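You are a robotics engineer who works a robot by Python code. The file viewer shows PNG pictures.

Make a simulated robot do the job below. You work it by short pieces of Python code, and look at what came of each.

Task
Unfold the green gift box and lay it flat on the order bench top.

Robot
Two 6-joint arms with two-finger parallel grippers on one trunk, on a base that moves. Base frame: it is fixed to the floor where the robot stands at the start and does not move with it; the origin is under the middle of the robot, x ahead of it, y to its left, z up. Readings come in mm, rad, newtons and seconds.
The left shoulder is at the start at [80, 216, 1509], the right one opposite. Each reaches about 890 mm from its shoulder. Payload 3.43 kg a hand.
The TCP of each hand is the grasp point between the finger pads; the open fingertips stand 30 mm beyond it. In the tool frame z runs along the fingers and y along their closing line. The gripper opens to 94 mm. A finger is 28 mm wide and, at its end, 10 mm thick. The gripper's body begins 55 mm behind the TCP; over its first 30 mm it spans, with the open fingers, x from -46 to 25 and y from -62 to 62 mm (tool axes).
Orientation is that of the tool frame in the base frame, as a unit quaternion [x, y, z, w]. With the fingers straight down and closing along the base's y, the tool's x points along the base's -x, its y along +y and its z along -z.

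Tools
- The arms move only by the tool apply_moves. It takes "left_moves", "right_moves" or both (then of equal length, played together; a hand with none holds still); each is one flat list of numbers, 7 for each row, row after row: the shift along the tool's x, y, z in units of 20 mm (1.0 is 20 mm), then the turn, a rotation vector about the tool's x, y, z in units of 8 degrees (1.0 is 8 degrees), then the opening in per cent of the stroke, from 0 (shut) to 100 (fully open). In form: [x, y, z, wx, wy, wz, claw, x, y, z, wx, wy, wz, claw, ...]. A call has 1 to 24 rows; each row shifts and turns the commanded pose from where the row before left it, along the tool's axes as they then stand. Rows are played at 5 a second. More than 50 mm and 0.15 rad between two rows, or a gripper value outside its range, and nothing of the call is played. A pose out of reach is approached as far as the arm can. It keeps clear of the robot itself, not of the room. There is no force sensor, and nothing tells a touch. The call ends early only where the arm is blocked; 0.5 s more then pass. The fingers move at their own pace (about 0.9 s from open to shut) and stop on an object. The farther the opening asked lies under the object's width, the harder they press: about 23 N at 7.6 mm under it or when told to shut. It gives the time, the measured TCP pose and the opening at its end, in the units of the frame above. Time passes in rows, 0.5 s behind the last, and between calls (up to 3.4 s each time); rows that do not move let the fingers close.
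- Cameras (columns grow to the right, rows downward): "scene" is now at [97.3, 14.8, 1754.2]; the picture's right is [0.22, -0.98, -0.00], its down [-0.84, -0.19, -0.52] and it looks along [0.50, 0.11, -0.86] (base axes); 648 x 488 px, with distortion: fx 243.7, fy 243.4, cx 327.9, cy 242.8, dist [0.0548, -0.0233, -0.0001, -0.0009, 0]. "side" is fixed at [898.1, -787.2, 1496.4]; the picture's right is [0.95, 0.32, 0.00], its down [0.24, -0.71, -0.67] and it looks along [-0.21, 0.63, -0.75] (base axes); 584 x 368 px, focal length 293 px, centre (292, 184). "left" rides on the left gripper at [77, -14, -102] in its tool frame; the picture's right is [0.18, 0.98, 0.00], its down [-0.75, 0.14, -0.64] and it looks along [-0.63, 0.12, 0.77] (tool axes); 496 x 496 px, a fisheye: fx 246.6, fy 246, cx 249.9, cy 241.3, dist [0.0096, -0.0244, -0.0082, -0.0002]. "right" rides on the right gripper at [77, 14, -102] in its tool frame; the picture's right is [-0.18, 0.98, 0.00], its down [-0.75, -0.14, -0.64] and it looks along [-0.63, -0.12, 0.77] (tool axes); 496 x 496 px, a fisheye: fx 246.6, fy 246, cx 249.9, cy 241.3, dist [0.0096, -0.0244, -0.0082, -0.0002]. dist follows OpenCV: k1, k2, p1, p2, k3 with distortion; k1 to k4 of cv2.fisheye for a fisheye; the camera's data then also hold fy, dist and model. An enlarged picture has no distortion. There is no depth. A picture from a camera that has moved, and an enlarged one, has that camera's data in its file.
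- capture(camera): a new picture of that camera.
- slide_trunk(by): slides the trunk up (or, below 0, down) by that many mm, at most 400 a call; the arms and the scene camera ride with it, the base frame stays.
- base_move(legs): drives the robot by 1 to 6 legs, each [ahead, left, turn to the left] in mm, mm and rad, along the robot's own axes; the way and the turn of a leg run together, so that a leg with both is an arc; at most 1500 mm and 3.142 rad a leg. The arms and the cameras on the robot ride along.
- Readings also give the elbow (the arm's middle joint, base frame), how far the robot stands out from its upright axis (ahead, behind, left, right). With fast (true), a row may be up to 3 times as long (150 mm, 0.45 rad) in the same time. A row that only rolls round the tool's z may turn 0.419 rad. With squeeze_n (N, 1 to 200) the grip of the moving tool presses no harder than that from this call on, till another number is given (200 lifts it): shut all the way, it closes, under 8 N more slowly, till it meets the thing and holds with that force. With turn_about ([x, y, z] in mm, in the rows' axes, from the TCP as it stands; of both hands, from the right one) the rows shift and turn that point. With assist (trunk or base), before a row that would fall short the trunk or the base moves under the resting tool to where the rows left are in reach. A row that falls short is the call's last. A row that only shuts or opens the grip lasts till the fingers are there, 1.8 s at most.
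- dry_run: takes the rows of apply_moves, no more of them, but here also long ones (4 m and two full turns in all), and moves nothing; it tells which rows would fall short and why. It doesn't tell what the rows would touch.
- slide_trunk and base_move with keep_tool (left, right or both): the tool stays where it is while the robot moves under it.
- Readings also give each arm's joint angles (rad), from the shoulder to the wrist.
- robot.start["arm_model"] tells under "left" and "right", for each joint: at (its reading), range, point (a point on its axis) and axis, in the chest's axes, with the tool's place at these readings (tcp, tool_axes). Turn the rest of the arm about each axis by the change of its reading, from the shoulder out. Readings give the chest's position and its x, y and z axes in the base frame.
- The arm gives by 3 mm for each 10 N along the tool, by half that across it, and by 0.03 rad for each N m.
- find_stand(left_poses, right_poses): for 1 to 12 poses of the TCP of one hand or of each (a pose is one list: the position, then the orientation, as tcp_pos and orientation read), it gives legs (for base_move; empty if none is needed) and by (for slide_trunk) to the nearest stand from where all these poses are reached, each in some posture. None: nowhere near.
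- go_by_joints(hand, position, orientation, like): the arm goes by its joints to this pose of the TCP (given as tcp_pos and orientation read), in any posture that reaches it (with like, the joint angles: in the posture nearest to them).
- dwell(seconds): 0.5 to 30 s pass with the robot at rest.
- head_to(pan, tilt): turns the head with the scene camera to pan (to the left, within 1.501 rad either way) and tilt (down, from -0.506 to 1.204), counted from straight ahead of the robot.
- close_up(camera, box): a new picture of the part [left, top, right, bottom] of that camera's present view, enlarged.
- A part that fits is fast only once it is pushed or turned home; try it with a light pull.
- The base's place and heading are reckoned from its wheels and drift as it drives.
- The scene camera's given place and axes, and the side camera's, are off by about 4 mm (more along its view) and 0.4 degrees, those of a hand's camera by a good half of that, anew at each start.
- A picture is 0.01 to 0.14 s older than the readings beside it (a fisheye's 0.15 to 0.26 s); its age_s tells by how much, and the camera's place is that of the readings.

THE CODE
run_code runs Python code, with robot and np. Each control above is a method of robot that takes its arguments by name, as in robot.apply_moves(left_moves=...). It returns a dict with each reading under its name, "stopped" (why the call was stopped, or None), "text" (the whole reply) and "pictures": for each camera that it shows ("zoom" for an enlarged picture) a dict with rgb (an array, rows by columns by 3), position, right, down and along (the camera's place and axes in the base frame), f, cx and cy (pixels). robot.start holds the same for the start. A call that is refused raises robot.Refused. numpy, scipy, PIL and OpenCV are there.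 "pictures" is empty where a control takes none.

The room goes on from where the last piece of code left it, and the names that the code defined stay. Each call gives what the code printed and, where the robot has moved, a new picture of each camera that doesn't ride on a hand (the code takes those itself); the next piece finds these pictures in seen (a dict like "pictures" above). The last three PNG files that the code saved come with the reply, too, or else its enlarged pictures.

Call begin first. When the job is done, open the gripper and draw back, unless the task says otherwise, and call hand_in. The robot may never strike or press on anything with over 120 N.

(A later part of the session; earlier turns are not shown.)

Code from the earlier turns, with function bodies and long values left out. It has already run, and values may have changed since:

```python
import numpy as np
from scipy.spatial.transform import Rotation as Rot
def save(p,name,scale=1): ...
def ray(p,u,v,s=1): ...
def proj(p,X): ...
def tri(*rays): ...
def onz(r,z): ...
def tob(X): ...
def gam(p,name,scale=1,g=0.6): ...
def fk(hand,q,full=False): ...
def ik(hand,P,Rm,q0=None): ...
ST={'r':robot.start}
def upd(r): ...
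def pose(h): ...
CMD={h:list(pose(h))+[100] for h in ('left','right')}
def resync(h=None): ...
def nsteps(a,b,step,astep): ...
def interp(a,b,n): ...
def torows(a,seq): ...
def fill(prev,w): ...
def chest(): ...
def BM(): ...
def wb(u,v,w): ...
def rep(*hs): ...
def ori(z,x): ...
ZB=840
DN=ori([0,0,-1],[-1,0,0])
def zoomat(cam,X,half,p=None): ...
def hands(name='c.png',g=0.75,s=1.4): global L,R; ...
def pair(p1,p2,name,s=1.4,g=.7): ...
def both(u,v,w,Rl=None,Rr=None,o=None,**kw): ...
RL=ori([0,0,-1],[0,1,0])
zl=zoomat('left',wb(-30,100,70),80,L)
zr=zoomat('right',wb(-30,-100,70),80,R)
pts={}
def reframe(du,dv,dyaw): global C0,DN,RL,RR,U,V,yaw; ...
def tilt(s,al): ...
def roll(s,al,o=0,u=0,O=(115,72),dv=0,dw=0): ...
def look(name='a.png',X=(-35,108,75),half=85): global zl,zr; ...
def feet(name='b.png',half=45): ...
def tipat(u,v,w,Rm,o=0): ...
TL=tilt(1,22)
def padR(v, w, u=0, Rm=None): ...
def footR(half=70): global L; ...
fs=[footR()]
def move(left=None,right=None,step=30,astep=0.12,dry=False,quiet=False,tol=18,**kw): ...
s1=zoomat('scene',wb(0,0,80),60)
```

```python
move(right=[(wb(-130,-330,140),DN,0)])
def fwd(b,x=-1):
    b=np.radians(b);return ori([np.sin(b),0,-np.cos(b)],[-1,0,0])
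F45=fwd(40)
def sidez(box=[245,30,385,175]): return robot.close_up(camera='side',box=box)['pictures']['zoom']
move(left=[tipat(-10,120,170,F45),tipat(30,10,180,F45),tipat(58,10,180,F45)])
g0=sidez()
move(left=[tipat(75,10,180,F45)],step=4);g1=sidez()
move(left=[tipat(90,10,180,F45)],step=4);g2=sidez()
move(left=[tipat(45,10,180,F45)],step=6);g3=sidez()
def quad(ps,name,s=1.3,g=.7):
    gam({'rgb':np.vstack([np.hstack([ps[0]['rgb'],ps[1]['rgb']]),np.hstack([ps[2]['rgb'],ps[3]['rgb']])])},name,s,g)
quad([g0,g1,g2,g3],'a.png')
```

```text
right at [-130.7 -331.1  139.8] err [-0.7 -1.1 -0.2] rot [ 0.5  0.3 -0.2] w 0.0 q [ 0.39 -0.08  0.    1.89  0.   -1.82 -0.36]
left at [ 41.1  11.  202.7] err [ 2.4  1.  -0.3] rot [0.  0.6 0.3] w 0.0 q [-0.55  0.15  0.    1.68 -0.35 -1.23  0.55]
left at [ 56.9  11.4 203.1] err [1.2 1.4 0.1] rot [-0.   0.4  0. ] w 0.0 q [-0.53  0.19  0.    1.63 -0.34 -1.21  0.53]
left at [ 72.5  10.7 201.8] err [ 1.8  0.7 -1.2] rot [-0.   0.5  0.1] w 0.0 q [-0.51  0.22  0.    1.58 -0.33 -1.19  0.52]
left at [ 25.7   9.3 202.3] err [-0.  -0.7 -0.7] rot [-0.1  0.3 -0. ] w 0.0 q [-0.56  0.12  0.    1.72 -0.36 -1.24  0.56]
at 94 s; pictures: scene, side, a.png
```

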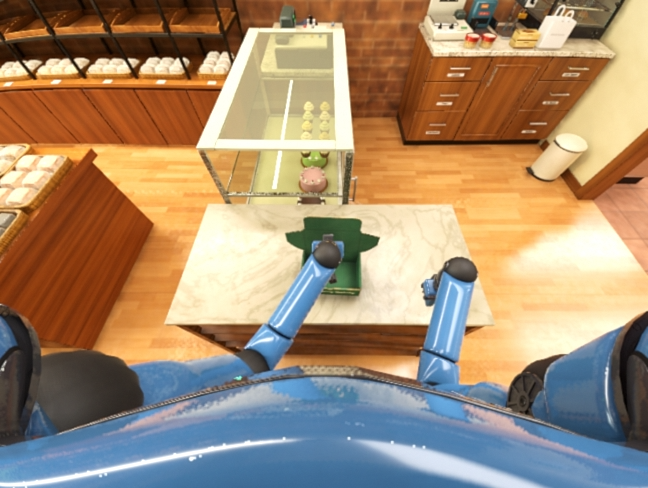

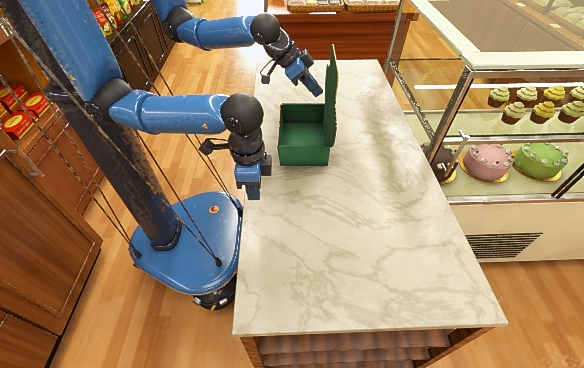

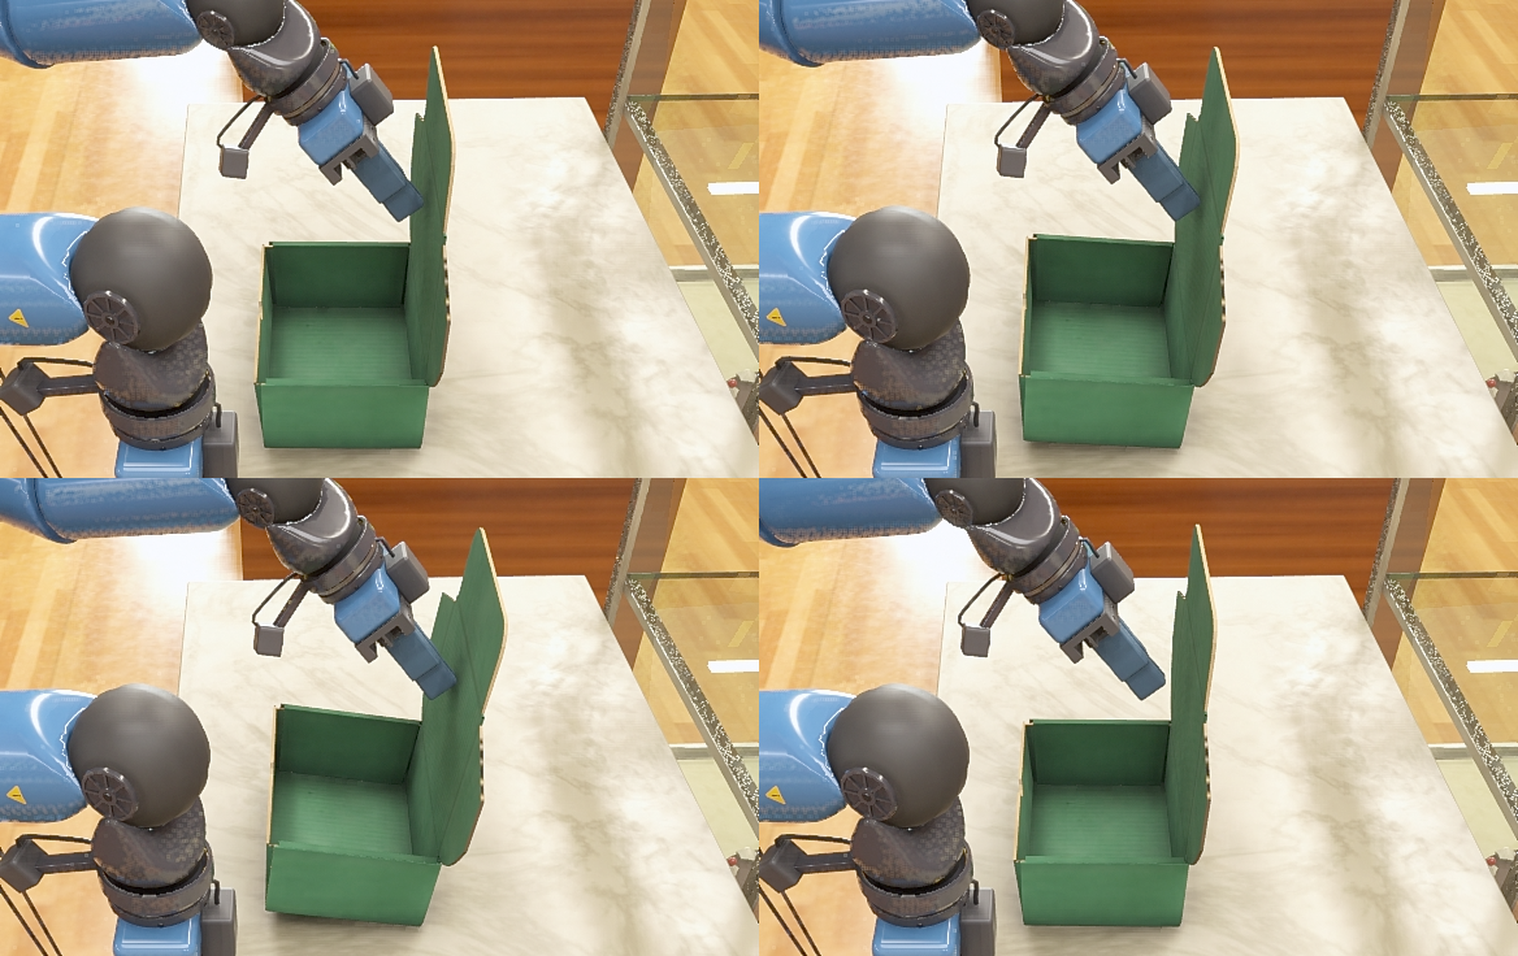

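```python
move(left=[(wb(-20,60,150),fwd(15),0),(wb(-25,60,135),RL,0),(wb(-15,55,60),RL,0),(wb(-15,55,36),RL,0)])
move(left=[(wb(-15,55,24),RL,0)],step=3)
F45=fwd(40)
move(right=[tipat(-40,-200,130,F45),tipat(20,-65,130,F45),tipat(55,-65,83,F45)])
log=[];gs=[]
for u in (58,60,62,64,66,68,70,72,74,76,78):
    move(right=[tipat(u,-65,83,F45)],step=1,quiet=True)
    P,Rm=pose('right');e=BM().T@(P-CMD['right'][0]);ro=np.degrees(BM().T@Rot.from_matrix(Rm@CMD['right'][1].T).as_rotvec())
    print(u,e.round(1),ro.round(2))
    if u in (58,66,72,78): gs.append(sidez([265,70,365,175]))
    if e[0]<-6: break
while len(gs)<4: gs.append(sidez([265,70,365,175]))
quad(gs,'a.png');rep('left')
```

```text
left at [-14.5  55.4  34.6] err [ 0.5  0.4 -1.4] rot [-0.1  0.3  0.1] w 0.0 q [-0.38  0.33  0.    1.05  0.   -1.39 -1.21]
left at [-15.4  55.4  33. ] err [-0.4  0.4  9. ] rot [ 0.   0.  -0.1] w 0.0 q [-0.38  0.34  0.    1.02  0.   -1.36 -1.21]
right at [ 33.3 -65.8 105.4] err [-2.4 -0.8 -0.6] rot [-0.1  0.4 -0.1] w 0.0 q [-0.4   0.05  0.    1.49 -0.33 -0.92  0.53]
58 [-0.3 -0.2 -2. ] [ 0.02  0.41 -0.08]
60 [-0.7 -1.  -1.6] [ 0.02  0.41 -0.08]
62 [-0.4 -1.2 -0.6] [0.09 0.4  0.07]
64 [-0.  -0.6 -1.8] [ 0.02  0.41 -0.08]
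66 [-1.  -1.5 -2.2] [0.09 0.4  0.07]
68 [-0.8 -0.7 -1.1] [0.09 0.4  0.07]
70 [-0.9 -1.7 -1.5] [ 0.02  0.41 -0.08]
72 [-1.2 -0.1 -1.1] [ 0.02  0.41 -0.08]
74 [-1.1  0.5  0.9] [ 0.15  0.5  -0.03]
76 [-1.4 -0.5  0. ] [ 0.02  0.41 -0.08]
78 [-1.6 -0.1 -0.3] [ 0.02  0.41 -0.08]
left at [-15.   54.6  33.5] err [-0.  -0.4  9.5] rot [-0.1 -0.3  0.2] w 0.0 q [-0.38  0.34  0.    1.02  0.   -1.36 -1.21]
at 111 s; pictures: scene, side, a.png
```

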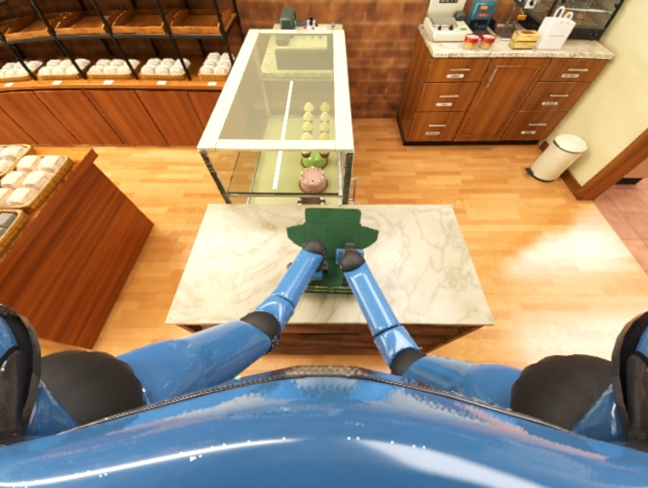

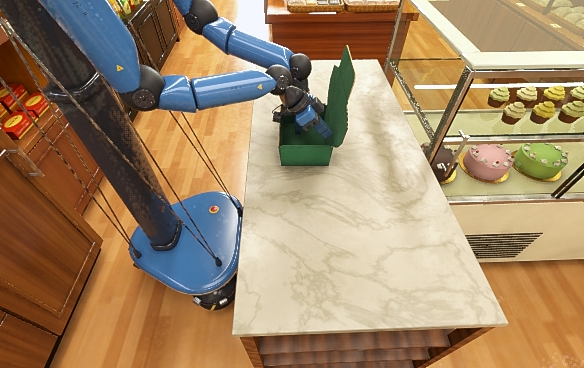

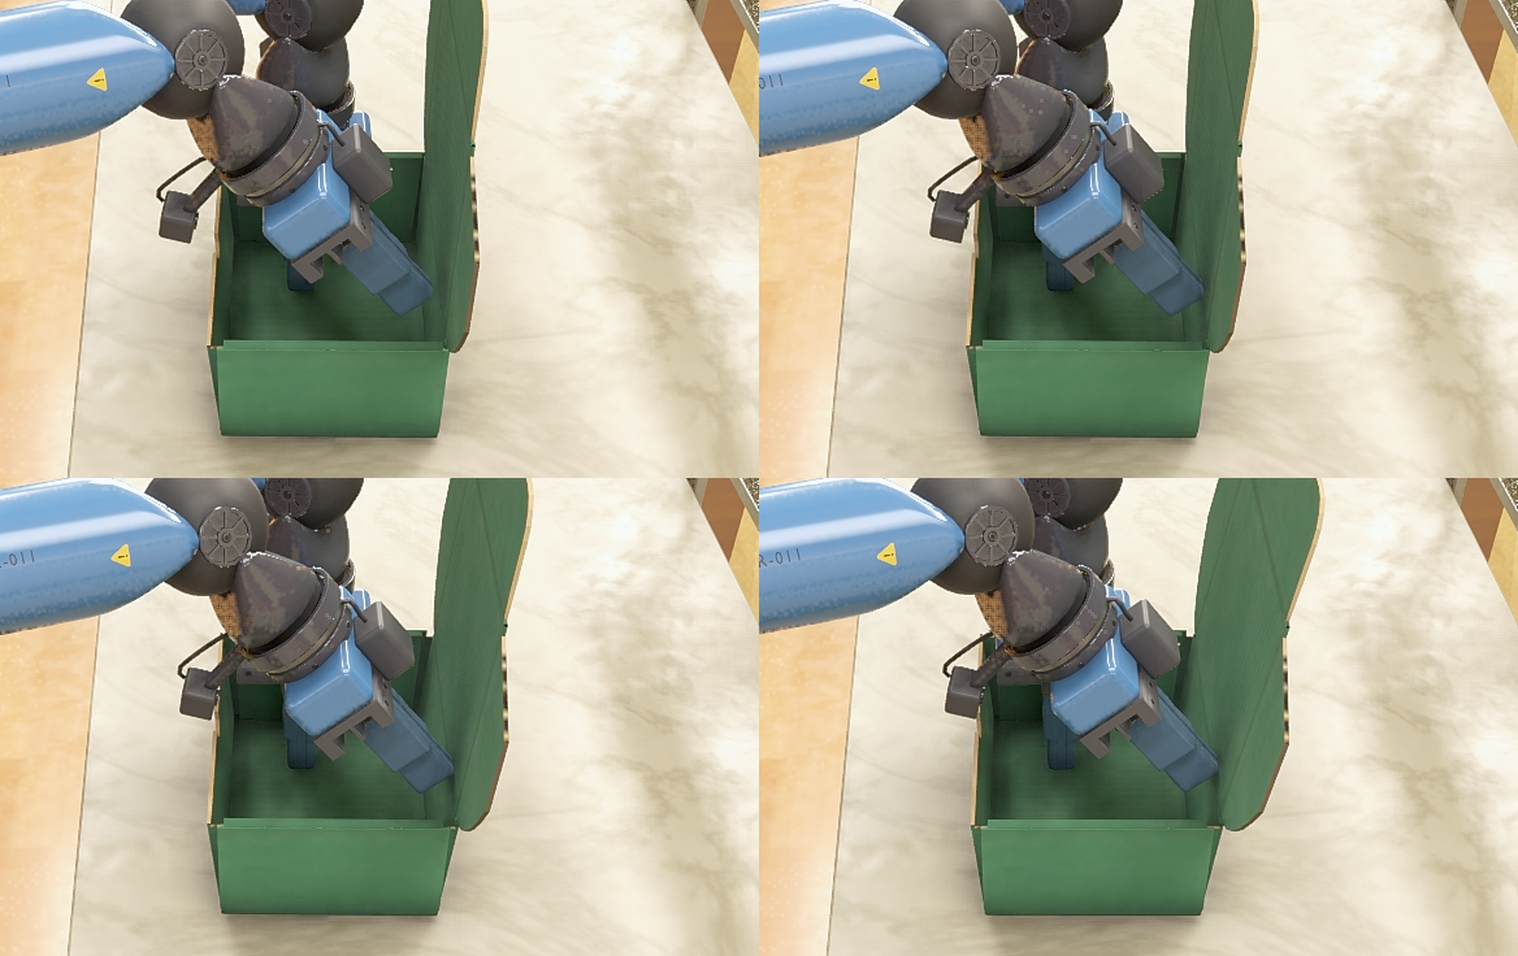

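```python
g0=sidez()
move(right=[tipat(40,-65,100,F45)],step=6);g1=sidez()
upd(robot.dwell(seconds=2));g2=sidez()
hands()
g3=sidez([290,120,350,160])
quad([g0,g1,g2,g3],'a.png')
```

```text
right at [ 21.1 -66.5 122.9] err [ 0.4 -1.5 -0.1] rot [ 0.1  0.4 -0.2] w 0.0 q [-0.41  0.01  0.    1.6  -0.32 -0.98  0.52]
at 115 s; pictures: scene, side, c.png, a.png
```

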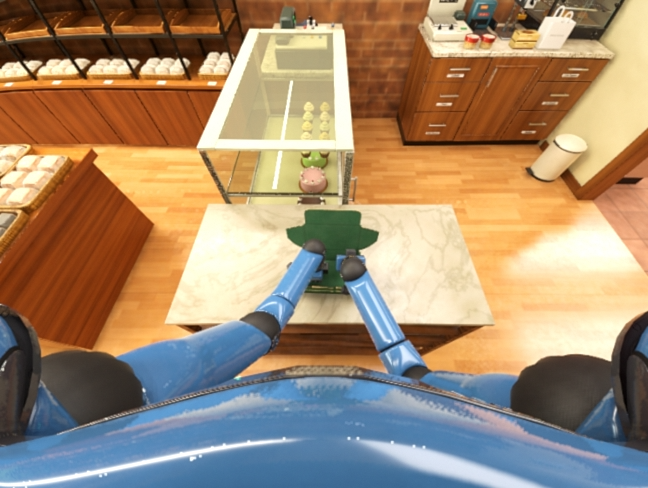

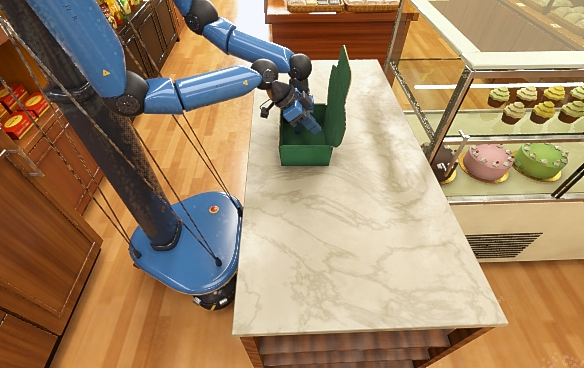

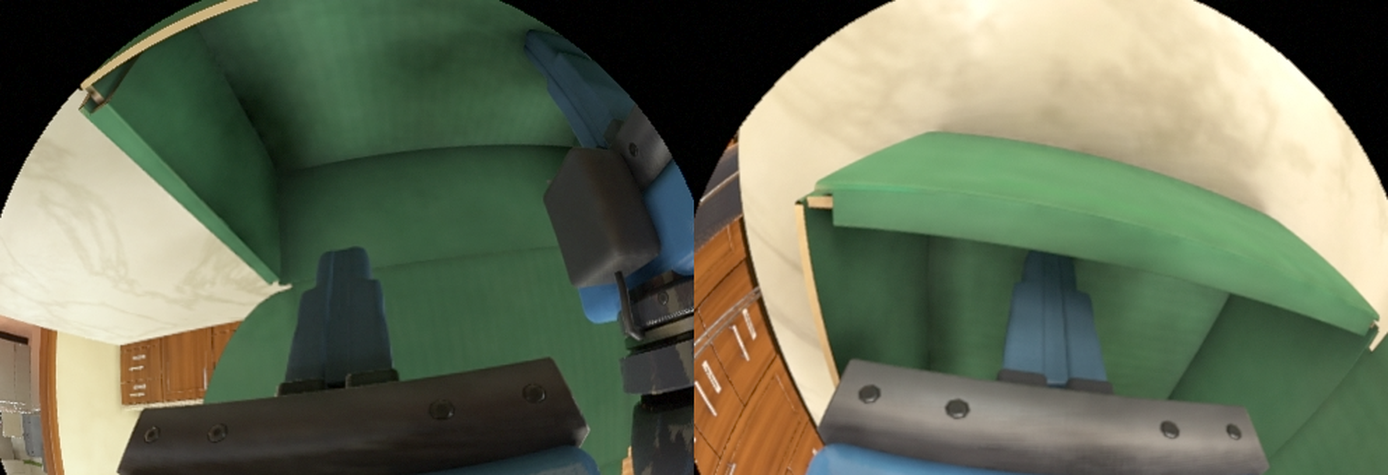

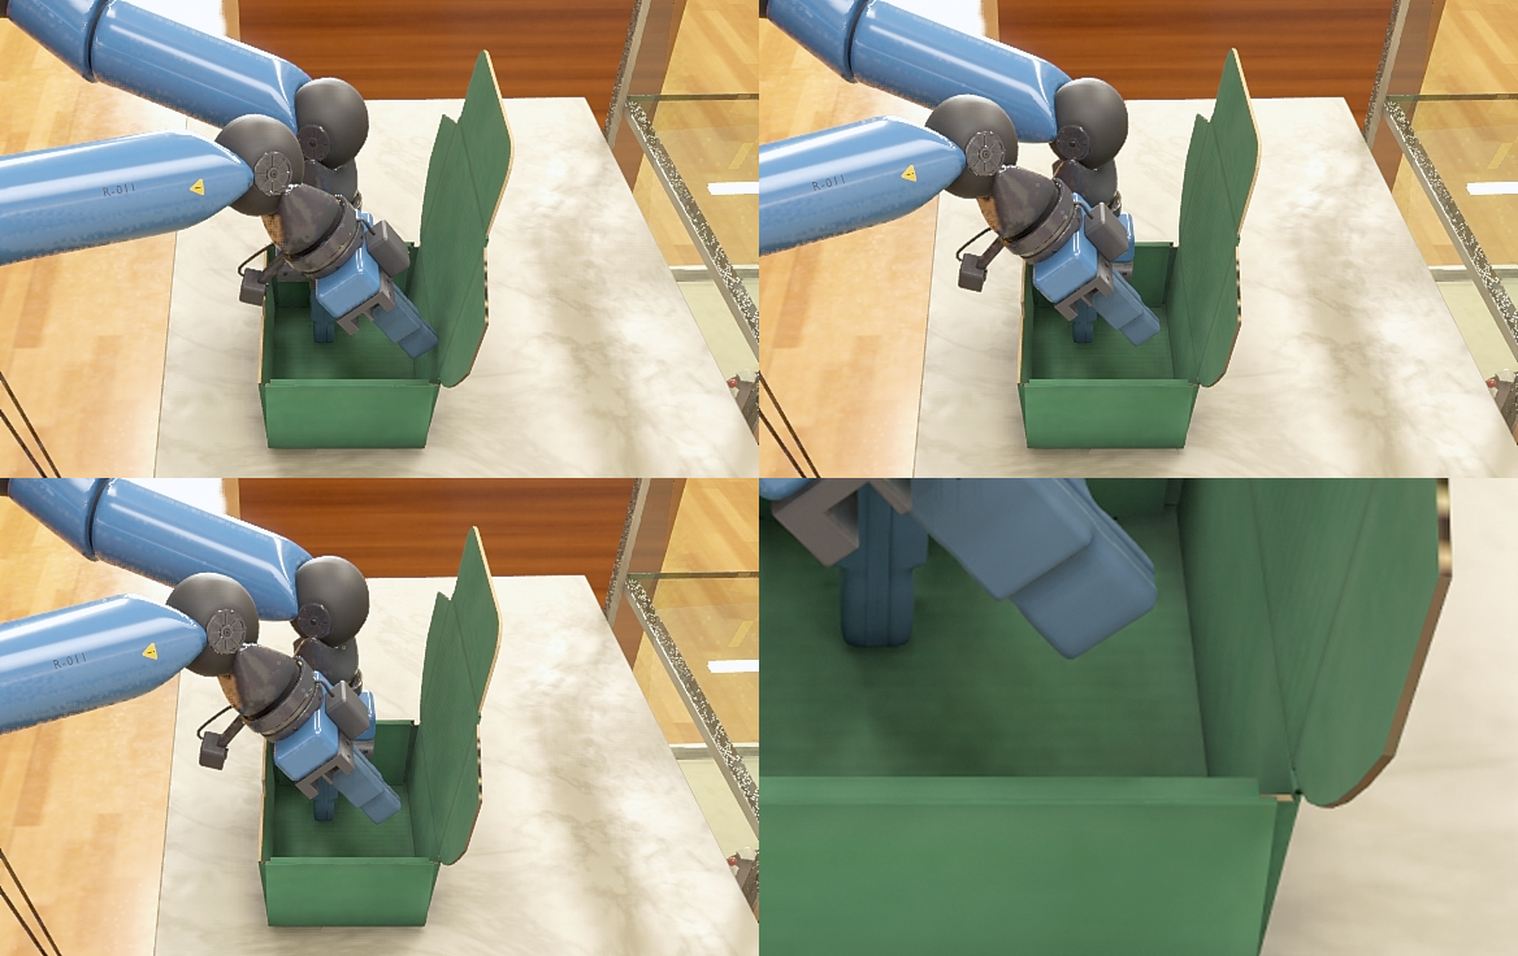

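```python
move(left=[(wb(-15,55,40),RL,0)],step=5)
move(left=[(wb(-15,55,135),RL,0),(wb(-15,170,135),DN,0)],right=[tipat(0,-100,130,fwd(25)),(wb(-15,-170,135),DN,0)])
move(left=[(wb(-15,115,135),DN,50)],right=[(wb(-15,-115,135),DN,50)])
look(X=(-10,100,70),half=95)
```

```text
left at [-15.4  55.5  40.2] err [-0.4  0.5  0.2] rot [0.  0.2 0.1] w 0.0 q [-0.38  0.32  0.    1.07  0.   -1.4  -1.22]
left at [-15.  170.5 134.2] err [-0.   0.5 -0.8] rot [-0.3  0.3  0.1] w 0.0 q [-0.12  0.21  0.    1.53  0.   -1.75  0.11]
right at [ -16.1 -170.   132.9] err [-1.1  0.  -2.1] rot [-0.   0.6  0.1] w 0.0 q [-0.09  0.18  0.    1.56  0.   -1.76  0.11]
left at [-14.  115.6 134.6] err [ 1.   0.6 -0.4] rot [0.1 0.3 0.2] w 46.8 q [-0.25  0.24  0.    1.5   0.   -1.74  0.23]
right at [ -14.2 -115.2  133.7] err [ 0.8 -0.2 -1.3] rot [ 0.3  0.4 -0. ] w 47.5 q [-0.21  0.21  0.    1.53  0.01 -1.75  0.23]
at 122 s; pictures: scene, side, c.png, a.png
```

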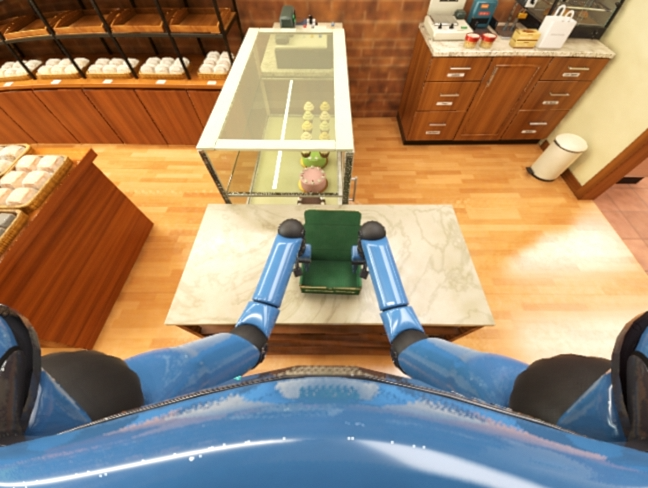

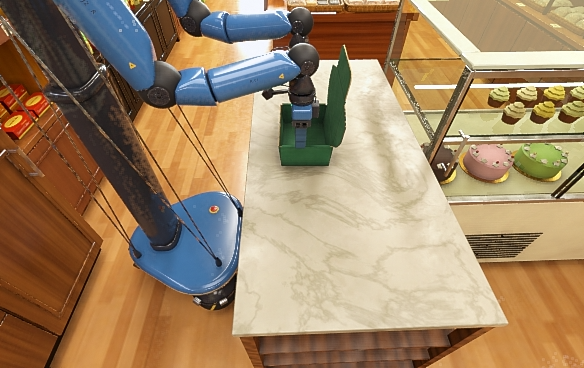

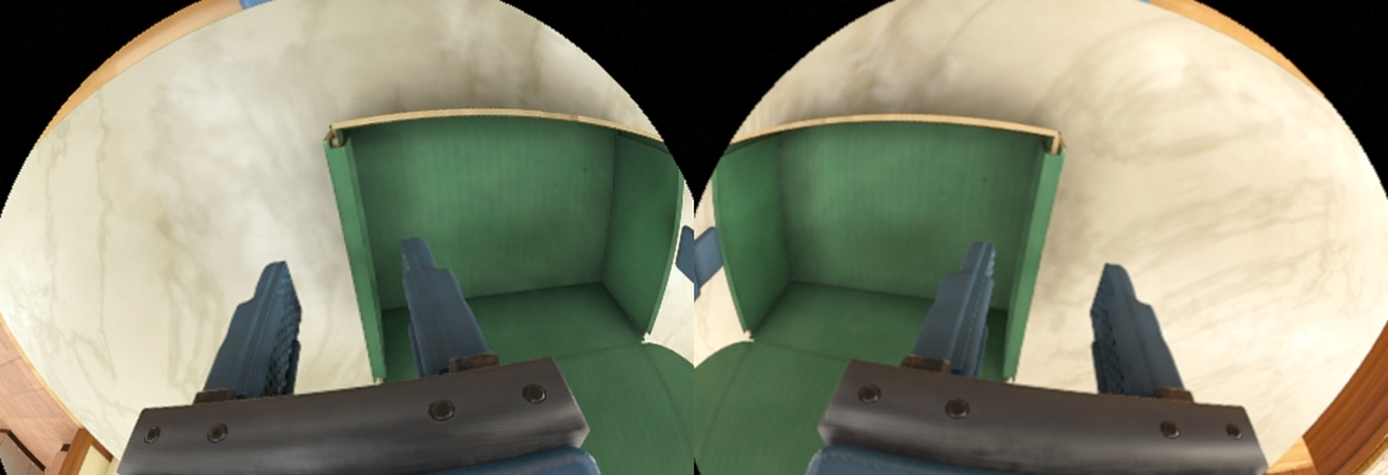

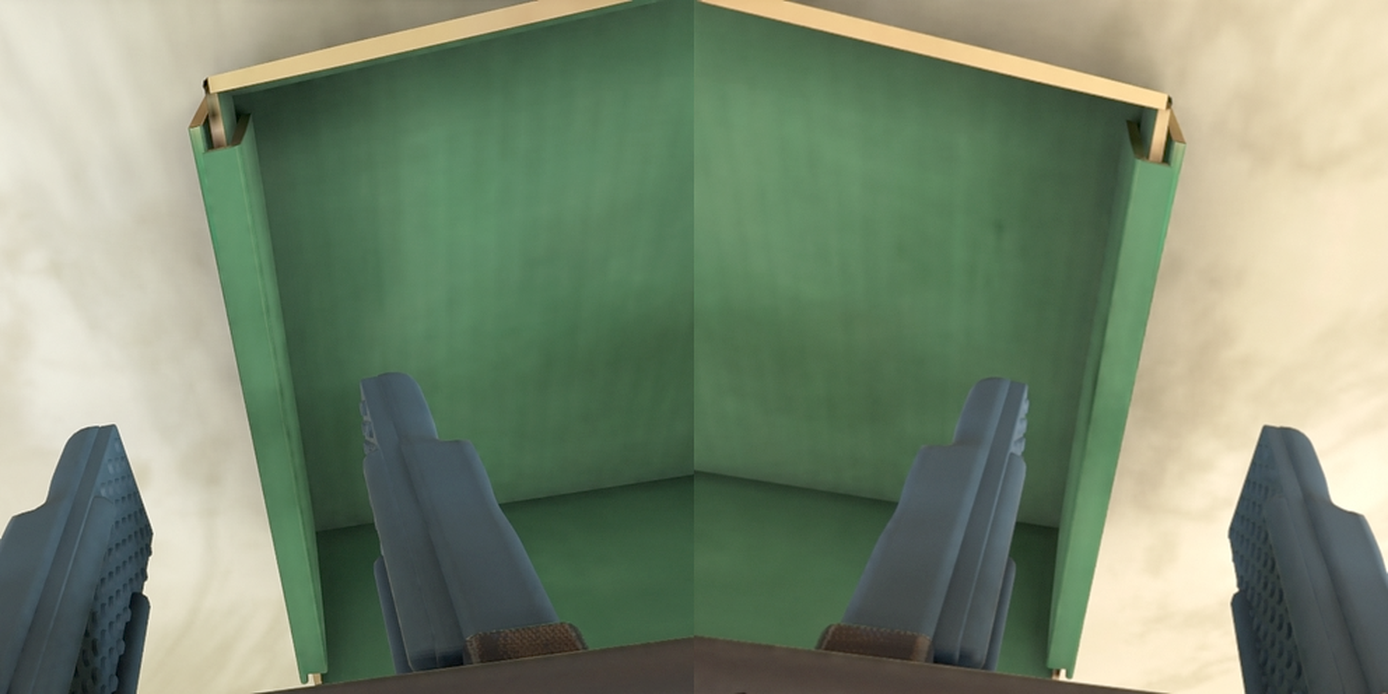

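```python
for n,z_,p_,h in [('FR',zr,(189,127),79),('BR',zr,(302,686),79),('FL',zl,(1186-694,143),79),('BL',zl,(1071-694,678),79)]:
    pts[n]=tob(onz(ray(z_,*p_,1.4),ZB+h));print(n,pts[n])
c=sum(pts[k] for k in ('FR','BR','FL','BL'))/4
dy=np.degrees(np.arctan2((pts['FR'][0]+pts['BR'][0]-pts['FL'][0]-pts['BL'][0])/2,230))
print(c,dy)
reframe(c[0],c[1],dy*0.7)
def sym(u,v,w,al,o=0,**kw):
    return move(left=[tipat(u,v,w,tilt(1,al),o)],right=[tipat(u,-v,w,tilt(-1,al),o)],**kw)
sym(-5,145,100,30);sym(0,135,67,30);sym(0,126,67,30,step=3)
for v in (123,120,117,114):
    sym(0,v,67,30,step=1.5)
look(X=(-35,108,75));feet()
```

```text
FR [ -74.3 -117.2   79. ]
BR [  81.2 -118.1   79. ]
FL [-71.4 115.2  79. ]
BL [ 78.8 113.8  79. ]
[ 3.575 -1.575 79.   ] -0.062277996683256794
left at [ -6.1 161.  125.4] err [-1.1  1.  -0.6] rot [0.1 0.3 0.2] w 0.0 q [ 0.08  0.25  0.    1.37  0.52 -1.67 -0.06]
right at [  -5.5 -161.6  126. ] err [-0.5 -1.6  0. ] rot [ 0.3  0.5 -0.1] w 0.0 q [ 0.14  0.22  0.    1.4   0.53 -1.68 -0.07]
left at [ -0.4 151.2  91.9] err [-0.4  1.2 -1.1] rot [0.1 0.3 0.2] w 0.0 q [ 0.06  0.27  0.    1.23  0.52 -1.56 -0.1 ]
right at [  -0.3 -150.8   92.2] err [-0.3 -0.8 -0.8] rot [ 0.3  0.6 -0. ] w 0.0 q [ 0.11  0.25  0.    1.26  0.52 -1.57 -0.1 ]
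left at [ -1.3 141.8  91.8] err [-1.3  0.8 -1.2] rot [0.2 0.2 0.2] w 0.0 q [ 0.04  0.27  0.    1.23  0.52 -1.55 -0.08]
right at [  -0.5 -141.3   91.8] err [-0.5 -0.3 -1.2] rot [ 0.1  0.4 -0.3] w 0.0 q [ 0.09  0.25  0.    1.26  0.52 -1.56 -0.09]
left at [ -0.8 137.8  92. ] err [-0.8 -0.2 -1. ] rot [0.2 0.2 0.2] w 0.0 q [ 0.03  0.27  0.    1.23  0.52 -1.54 -0.08]
right at [   0.7 -139.8   90.9] err [ 0.7 -1.8 -2.1] rot [ 0.1  0.4 -0.2] w 0.0 q [ 0.09  0.25  0.    1.26  0.52 -1.55 -0.08]
left at [ -1.  137.2  91.3] err [-1.   2.2 -1.7] rot [0.6 0.3 0.1] w 0.0 q [ 0.03  0.27  0.    1.23  0.52 -1.54 -0.07]
right at [  -1.4 -137.6   91.4] err [-1.4 -2.6 -1.6] rot [ 0.   0.5 -0.3] w 0.0 q [ 0.08  0.24  0.    1.26  0.52 -1.55 -0.07]
left at [  0.5 136.5  92.3] err [ 0.5  4.5 -0.7] rot [0.8 0.4 0.2] w 0.0 q [ 0.02  0.27  0.    1.24  0.51 -1.54 -0.06]
right at [   1.3 -136.2   91.5] err [ 1.3 -4.2 -1.5] rot [-0.3  0.5 -0.2] w 0.0 q [ 0.08  0.25  0.    1.27  0.52 -1.55 -0.07]
left at [ -0.2 136.3  92.5] err [-0.2  7.3 -0.5] rot [1.  0.2 0.1] w 0.0 q [ 0.02  0.27  0.    1.24  0.5  -1.54 -0.06]
right at [ 1.000e-01 -1.348e+02  9.160e+01] err [ 0.1 -5.8 -1.4] rot [-0.7  0.5 -0.4] w 0.0 q [ 0.07  0.24  0.    1.27  0.51 -1.55 -0.06]
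at 129 s; pictures: scene, side, c.png, a.png, b.png
```

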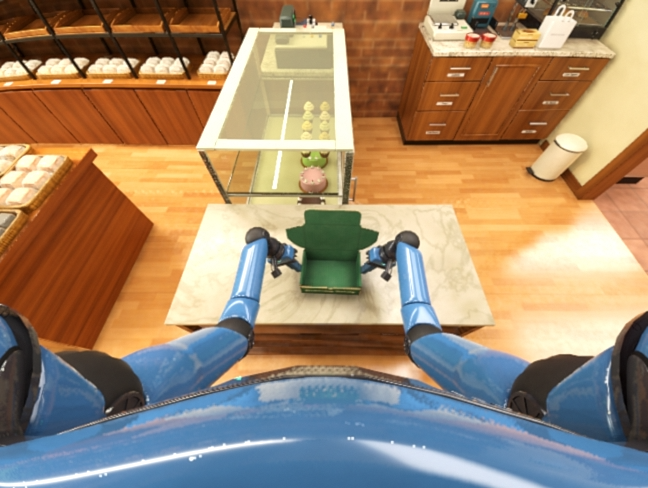

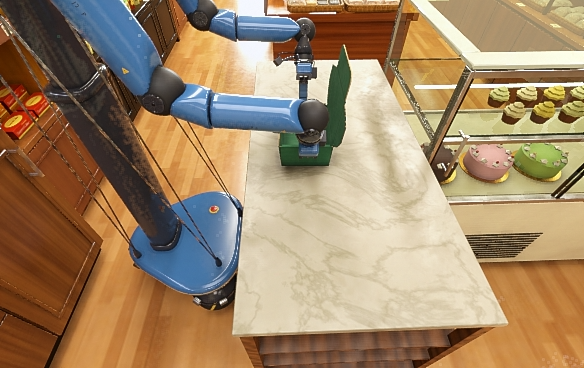

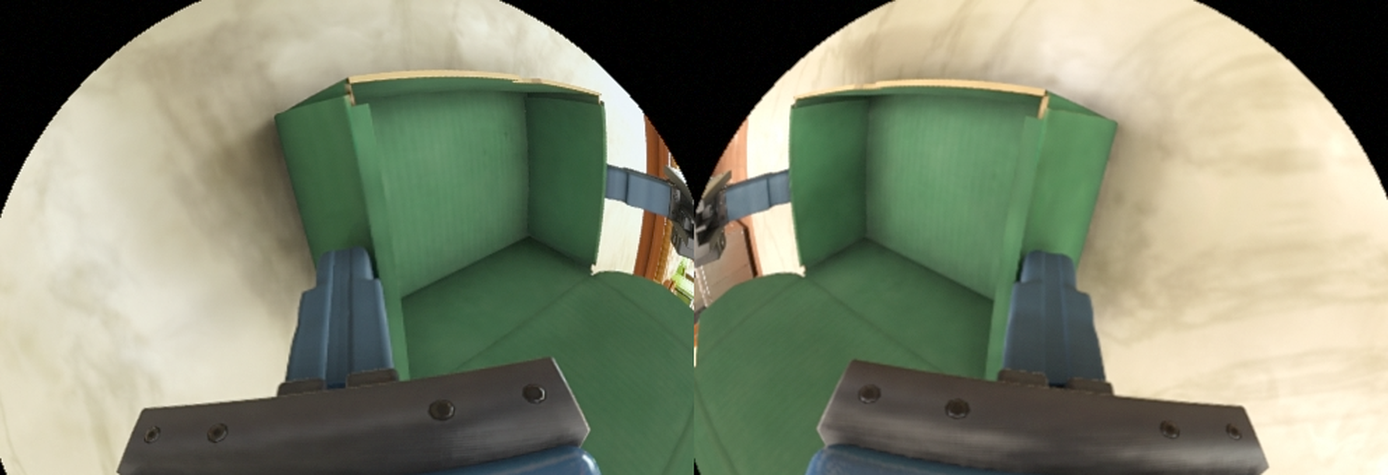

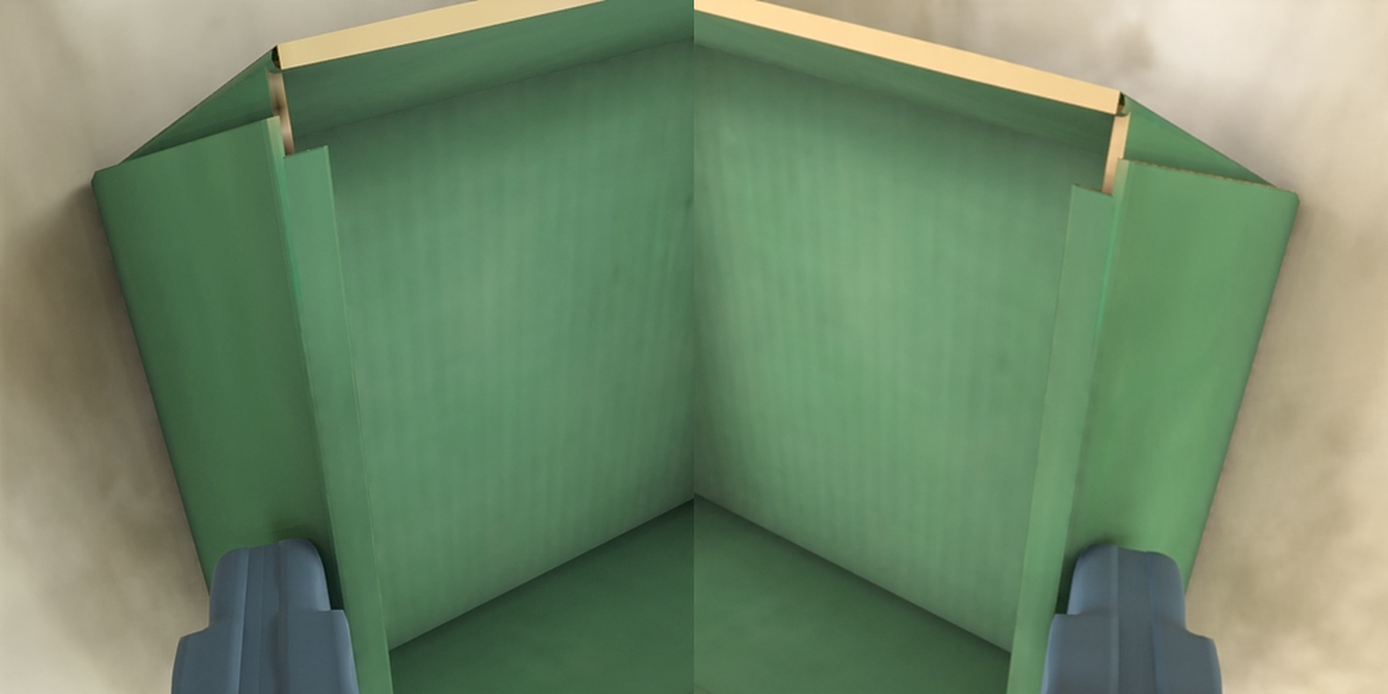

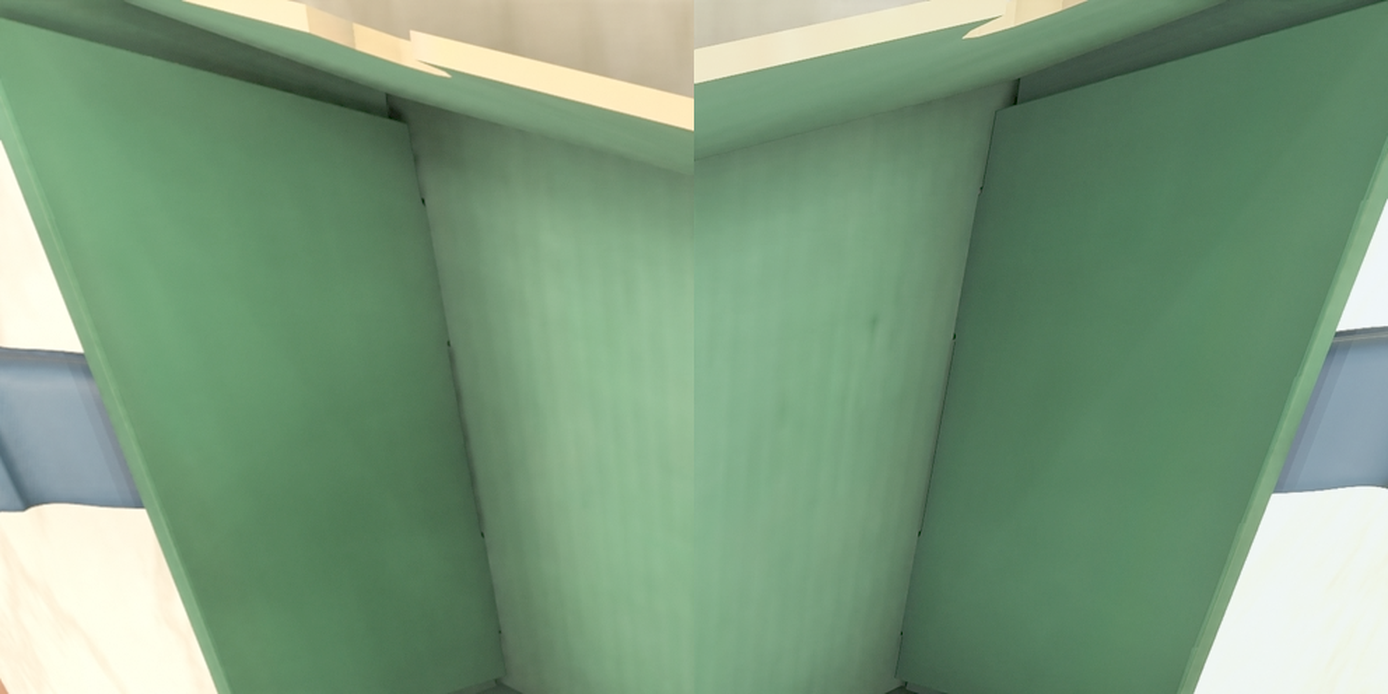

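```python
for v in (112,110):
    sym(0,v,67,30,step=1.5)
look(X=(-35,108,75));feet()
sym(0,128,67,30,step=3)
```

```text
left at [ -0.2 133.9  92.9] err [-0.2  6.9 -0.1] rot [1.3 0.3 0.3] w 0.0 q [ 0.02  0.27  0.    1.24  0.5  -1.54 -0.05]
right at [   0.3 -134.3   91.8] err [ 0.3 -7.3 -1.2] rot [-0.9  0.5 -0.6] w 0.0 q [ 0.07  0.24  0.    1.28  0.51 -1.55 -0.05]
left at [1.000e-01 1.336e+02 9.300e+01] err [0.1 8.6 0. ] rot [1.6 0.3 0.5] w 0.0 q [ 0.01  0.27  0.    1.24  0.5  -1.54 -0.05]
right at [   0.9 -133.8   92.7] err [ 0.9 -8.8 -0.3] rot [-1.2  0.6 -0.5] w 0.0 q [ 0.06  0.24  0.    1.28  0.5  -1.55 -0.05]
left at [  1.  143.5  91.7] err [ 1.   0.5 -1.3] rot [0.2 0.3 0.1] w 0.0 q [ 0.04  0.27  0.    1.23  0.52 -1.55 -0.09]
right at [   0.2 -144.    91.6] err [ 0.2 -1.  -1.4] rot [ 0.3  0.6 -0.2] w 0.0 q [ 0.1   0.25  0.    1.26  0.52 -1.56 -0.09]
at 133 s; pictures: scene, side, c.png, a.png, b.png
```

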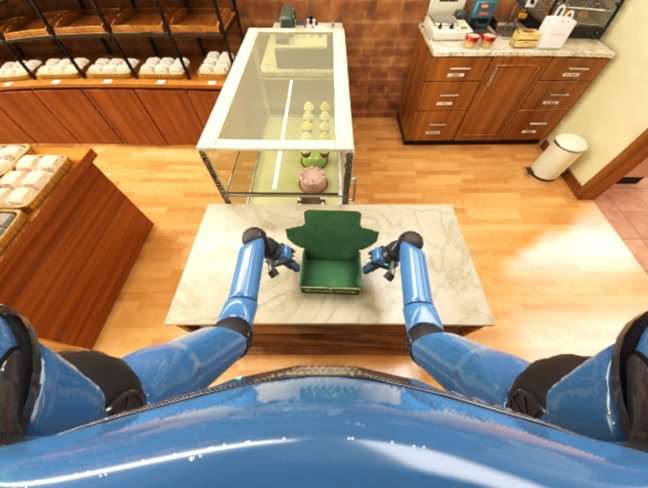

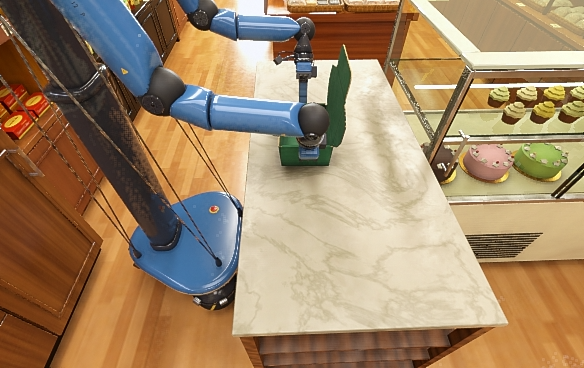

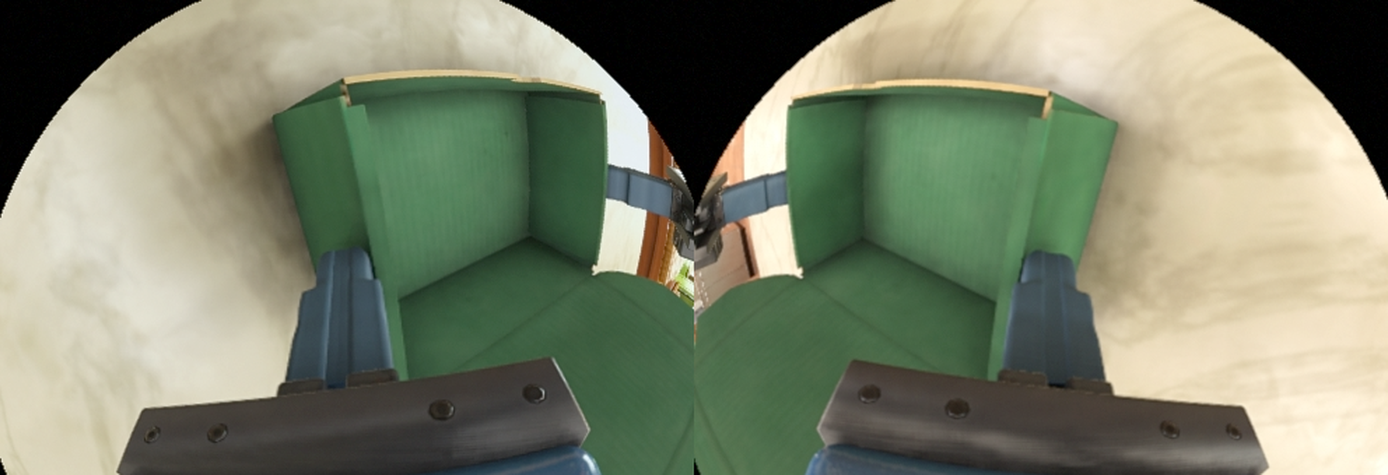

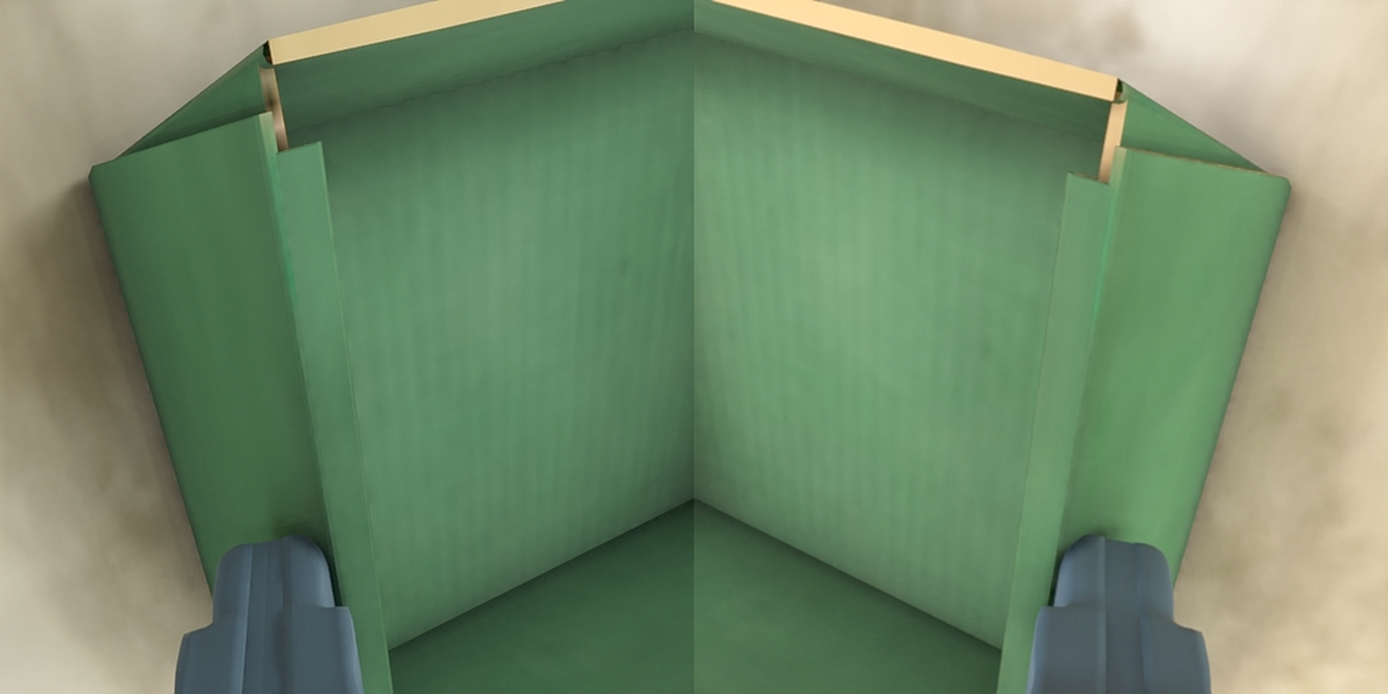

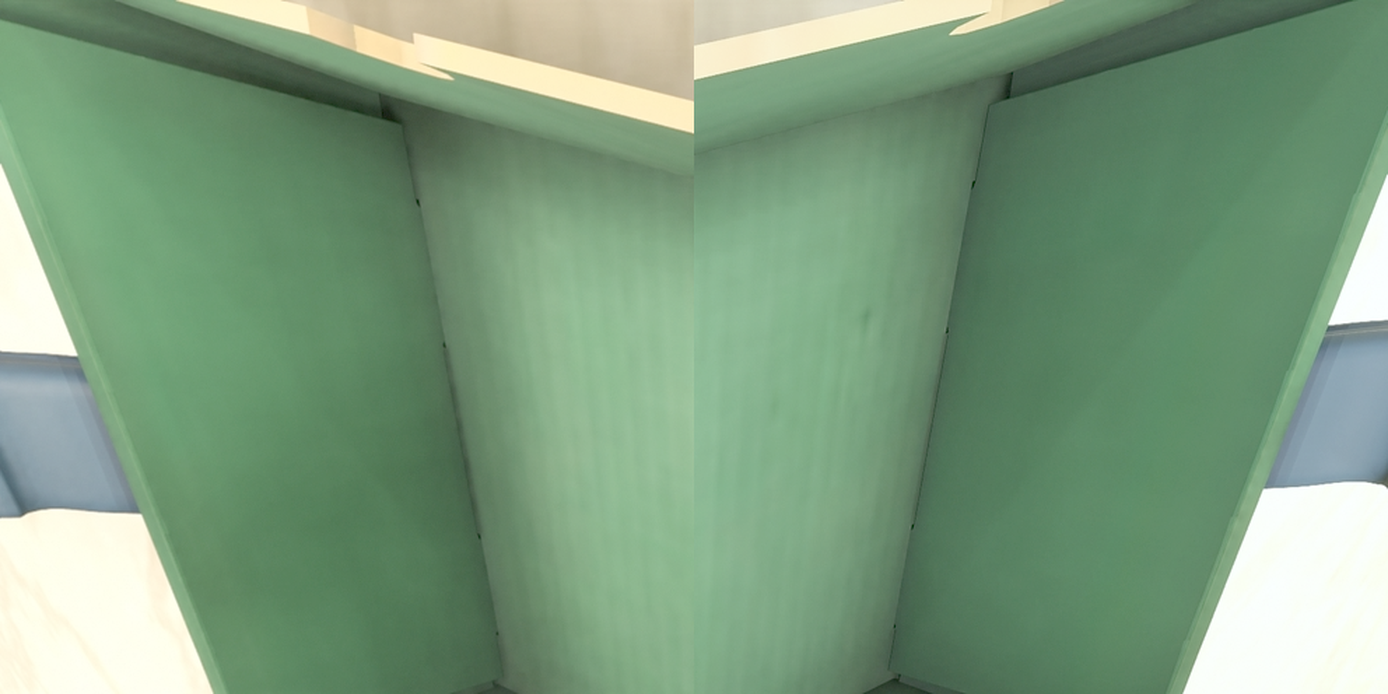

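```python
a_=np.radians(60)
RO=ori([0,np.sin(a_),-np.cos(a_)],[0,-np.cos(a_),-np.sin(a_)])
def edgeR(v,w,u=0):  # upper edge of the right tip's end face
    return (wb(u,v,w)-30*RO[:,2]+13*RO[:,0],RO,0)
LI=ori([0,np.sin(np.radians(2)),-np.cos(np.radians(2))],[-1,0,0])
rw=[tipat(-20,-170,100,tilt(-1,30)),edgeR(-160,90,-10),edgeR(-125,70)]
lw=[tipat(-5,135,110,tilt(1,20)),tipat(-5,-60,110,DN),tipat(0,-85,100,LI),tipat(0,-88,60,LI)]
move(right=rw,dry=True);move(left=lw,dry=True)
```

```text
right 18 rows; worst 0.0 at 10 [ -13.6 -189.8  105.3] [ 0.34  0.22  0.    1.19  0.85 -1.61 -1.34] qend [ 0.29  0.44  0.    0.64  0.99 -1.54 -2.12] maxjump 0.15
left 12 rows; worst 0.0 at 7 [ -5.  -30.7 139.7] [-0.52  0.42  0.    1.24  0.04 -1.64  0.5 ] qend [-0.63  0.62  0.    0.74 -0.03 -1.39  0.62] maxjump 0.18
at 133 s; pictures: none, as the robot has not moved
```

```python
move(right=rw);move(left=lw)
move(left=[tipat(0,-92,60,LI)],right=[edgeR(-117,70)],step=3)
hands()
f0=footR();gam(f0,'a.png',1.4,.55)
s1=zoomat('scene',wb(0,-110,130),50);save(s1,'b.png',1.3)
```

```text
right at [   0.5 -158.1   72.6] err [ 0.5 -0.6 -1.1] rot [-0.   0.3 -0.1] w 0.0 q [ 0.29  0.44  0.    0.63  0.99 -1.54 -2.12]
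left at [ -1.6 -87.6  89.9] err [-1.6  1.5 -0.1] rot [0.3 0.1 0.1] w 0.0 q [-0.63  0.62  0.    0.75 -0.03 -1.39  0.62]
left at [ -1.3 -93.1  89.4] err [-1.3 -0.  -0.6] rot [0.3 0.1 0.1] w 0.0 q [-0.64  0.63  0.    0.72 -0.03 -1.38  0.62]
right at [  -0.4 -149.6   71.5] err [-0.4 -0.2 -2.2] rot [ 0.   0.3 -0.3] w 0.0 q [ 0.27  0.44  0.    0.65  1.   -1.53 -2.1 ]
at 140 s; pictures: scene, side, c.png, a.png, b.png
```

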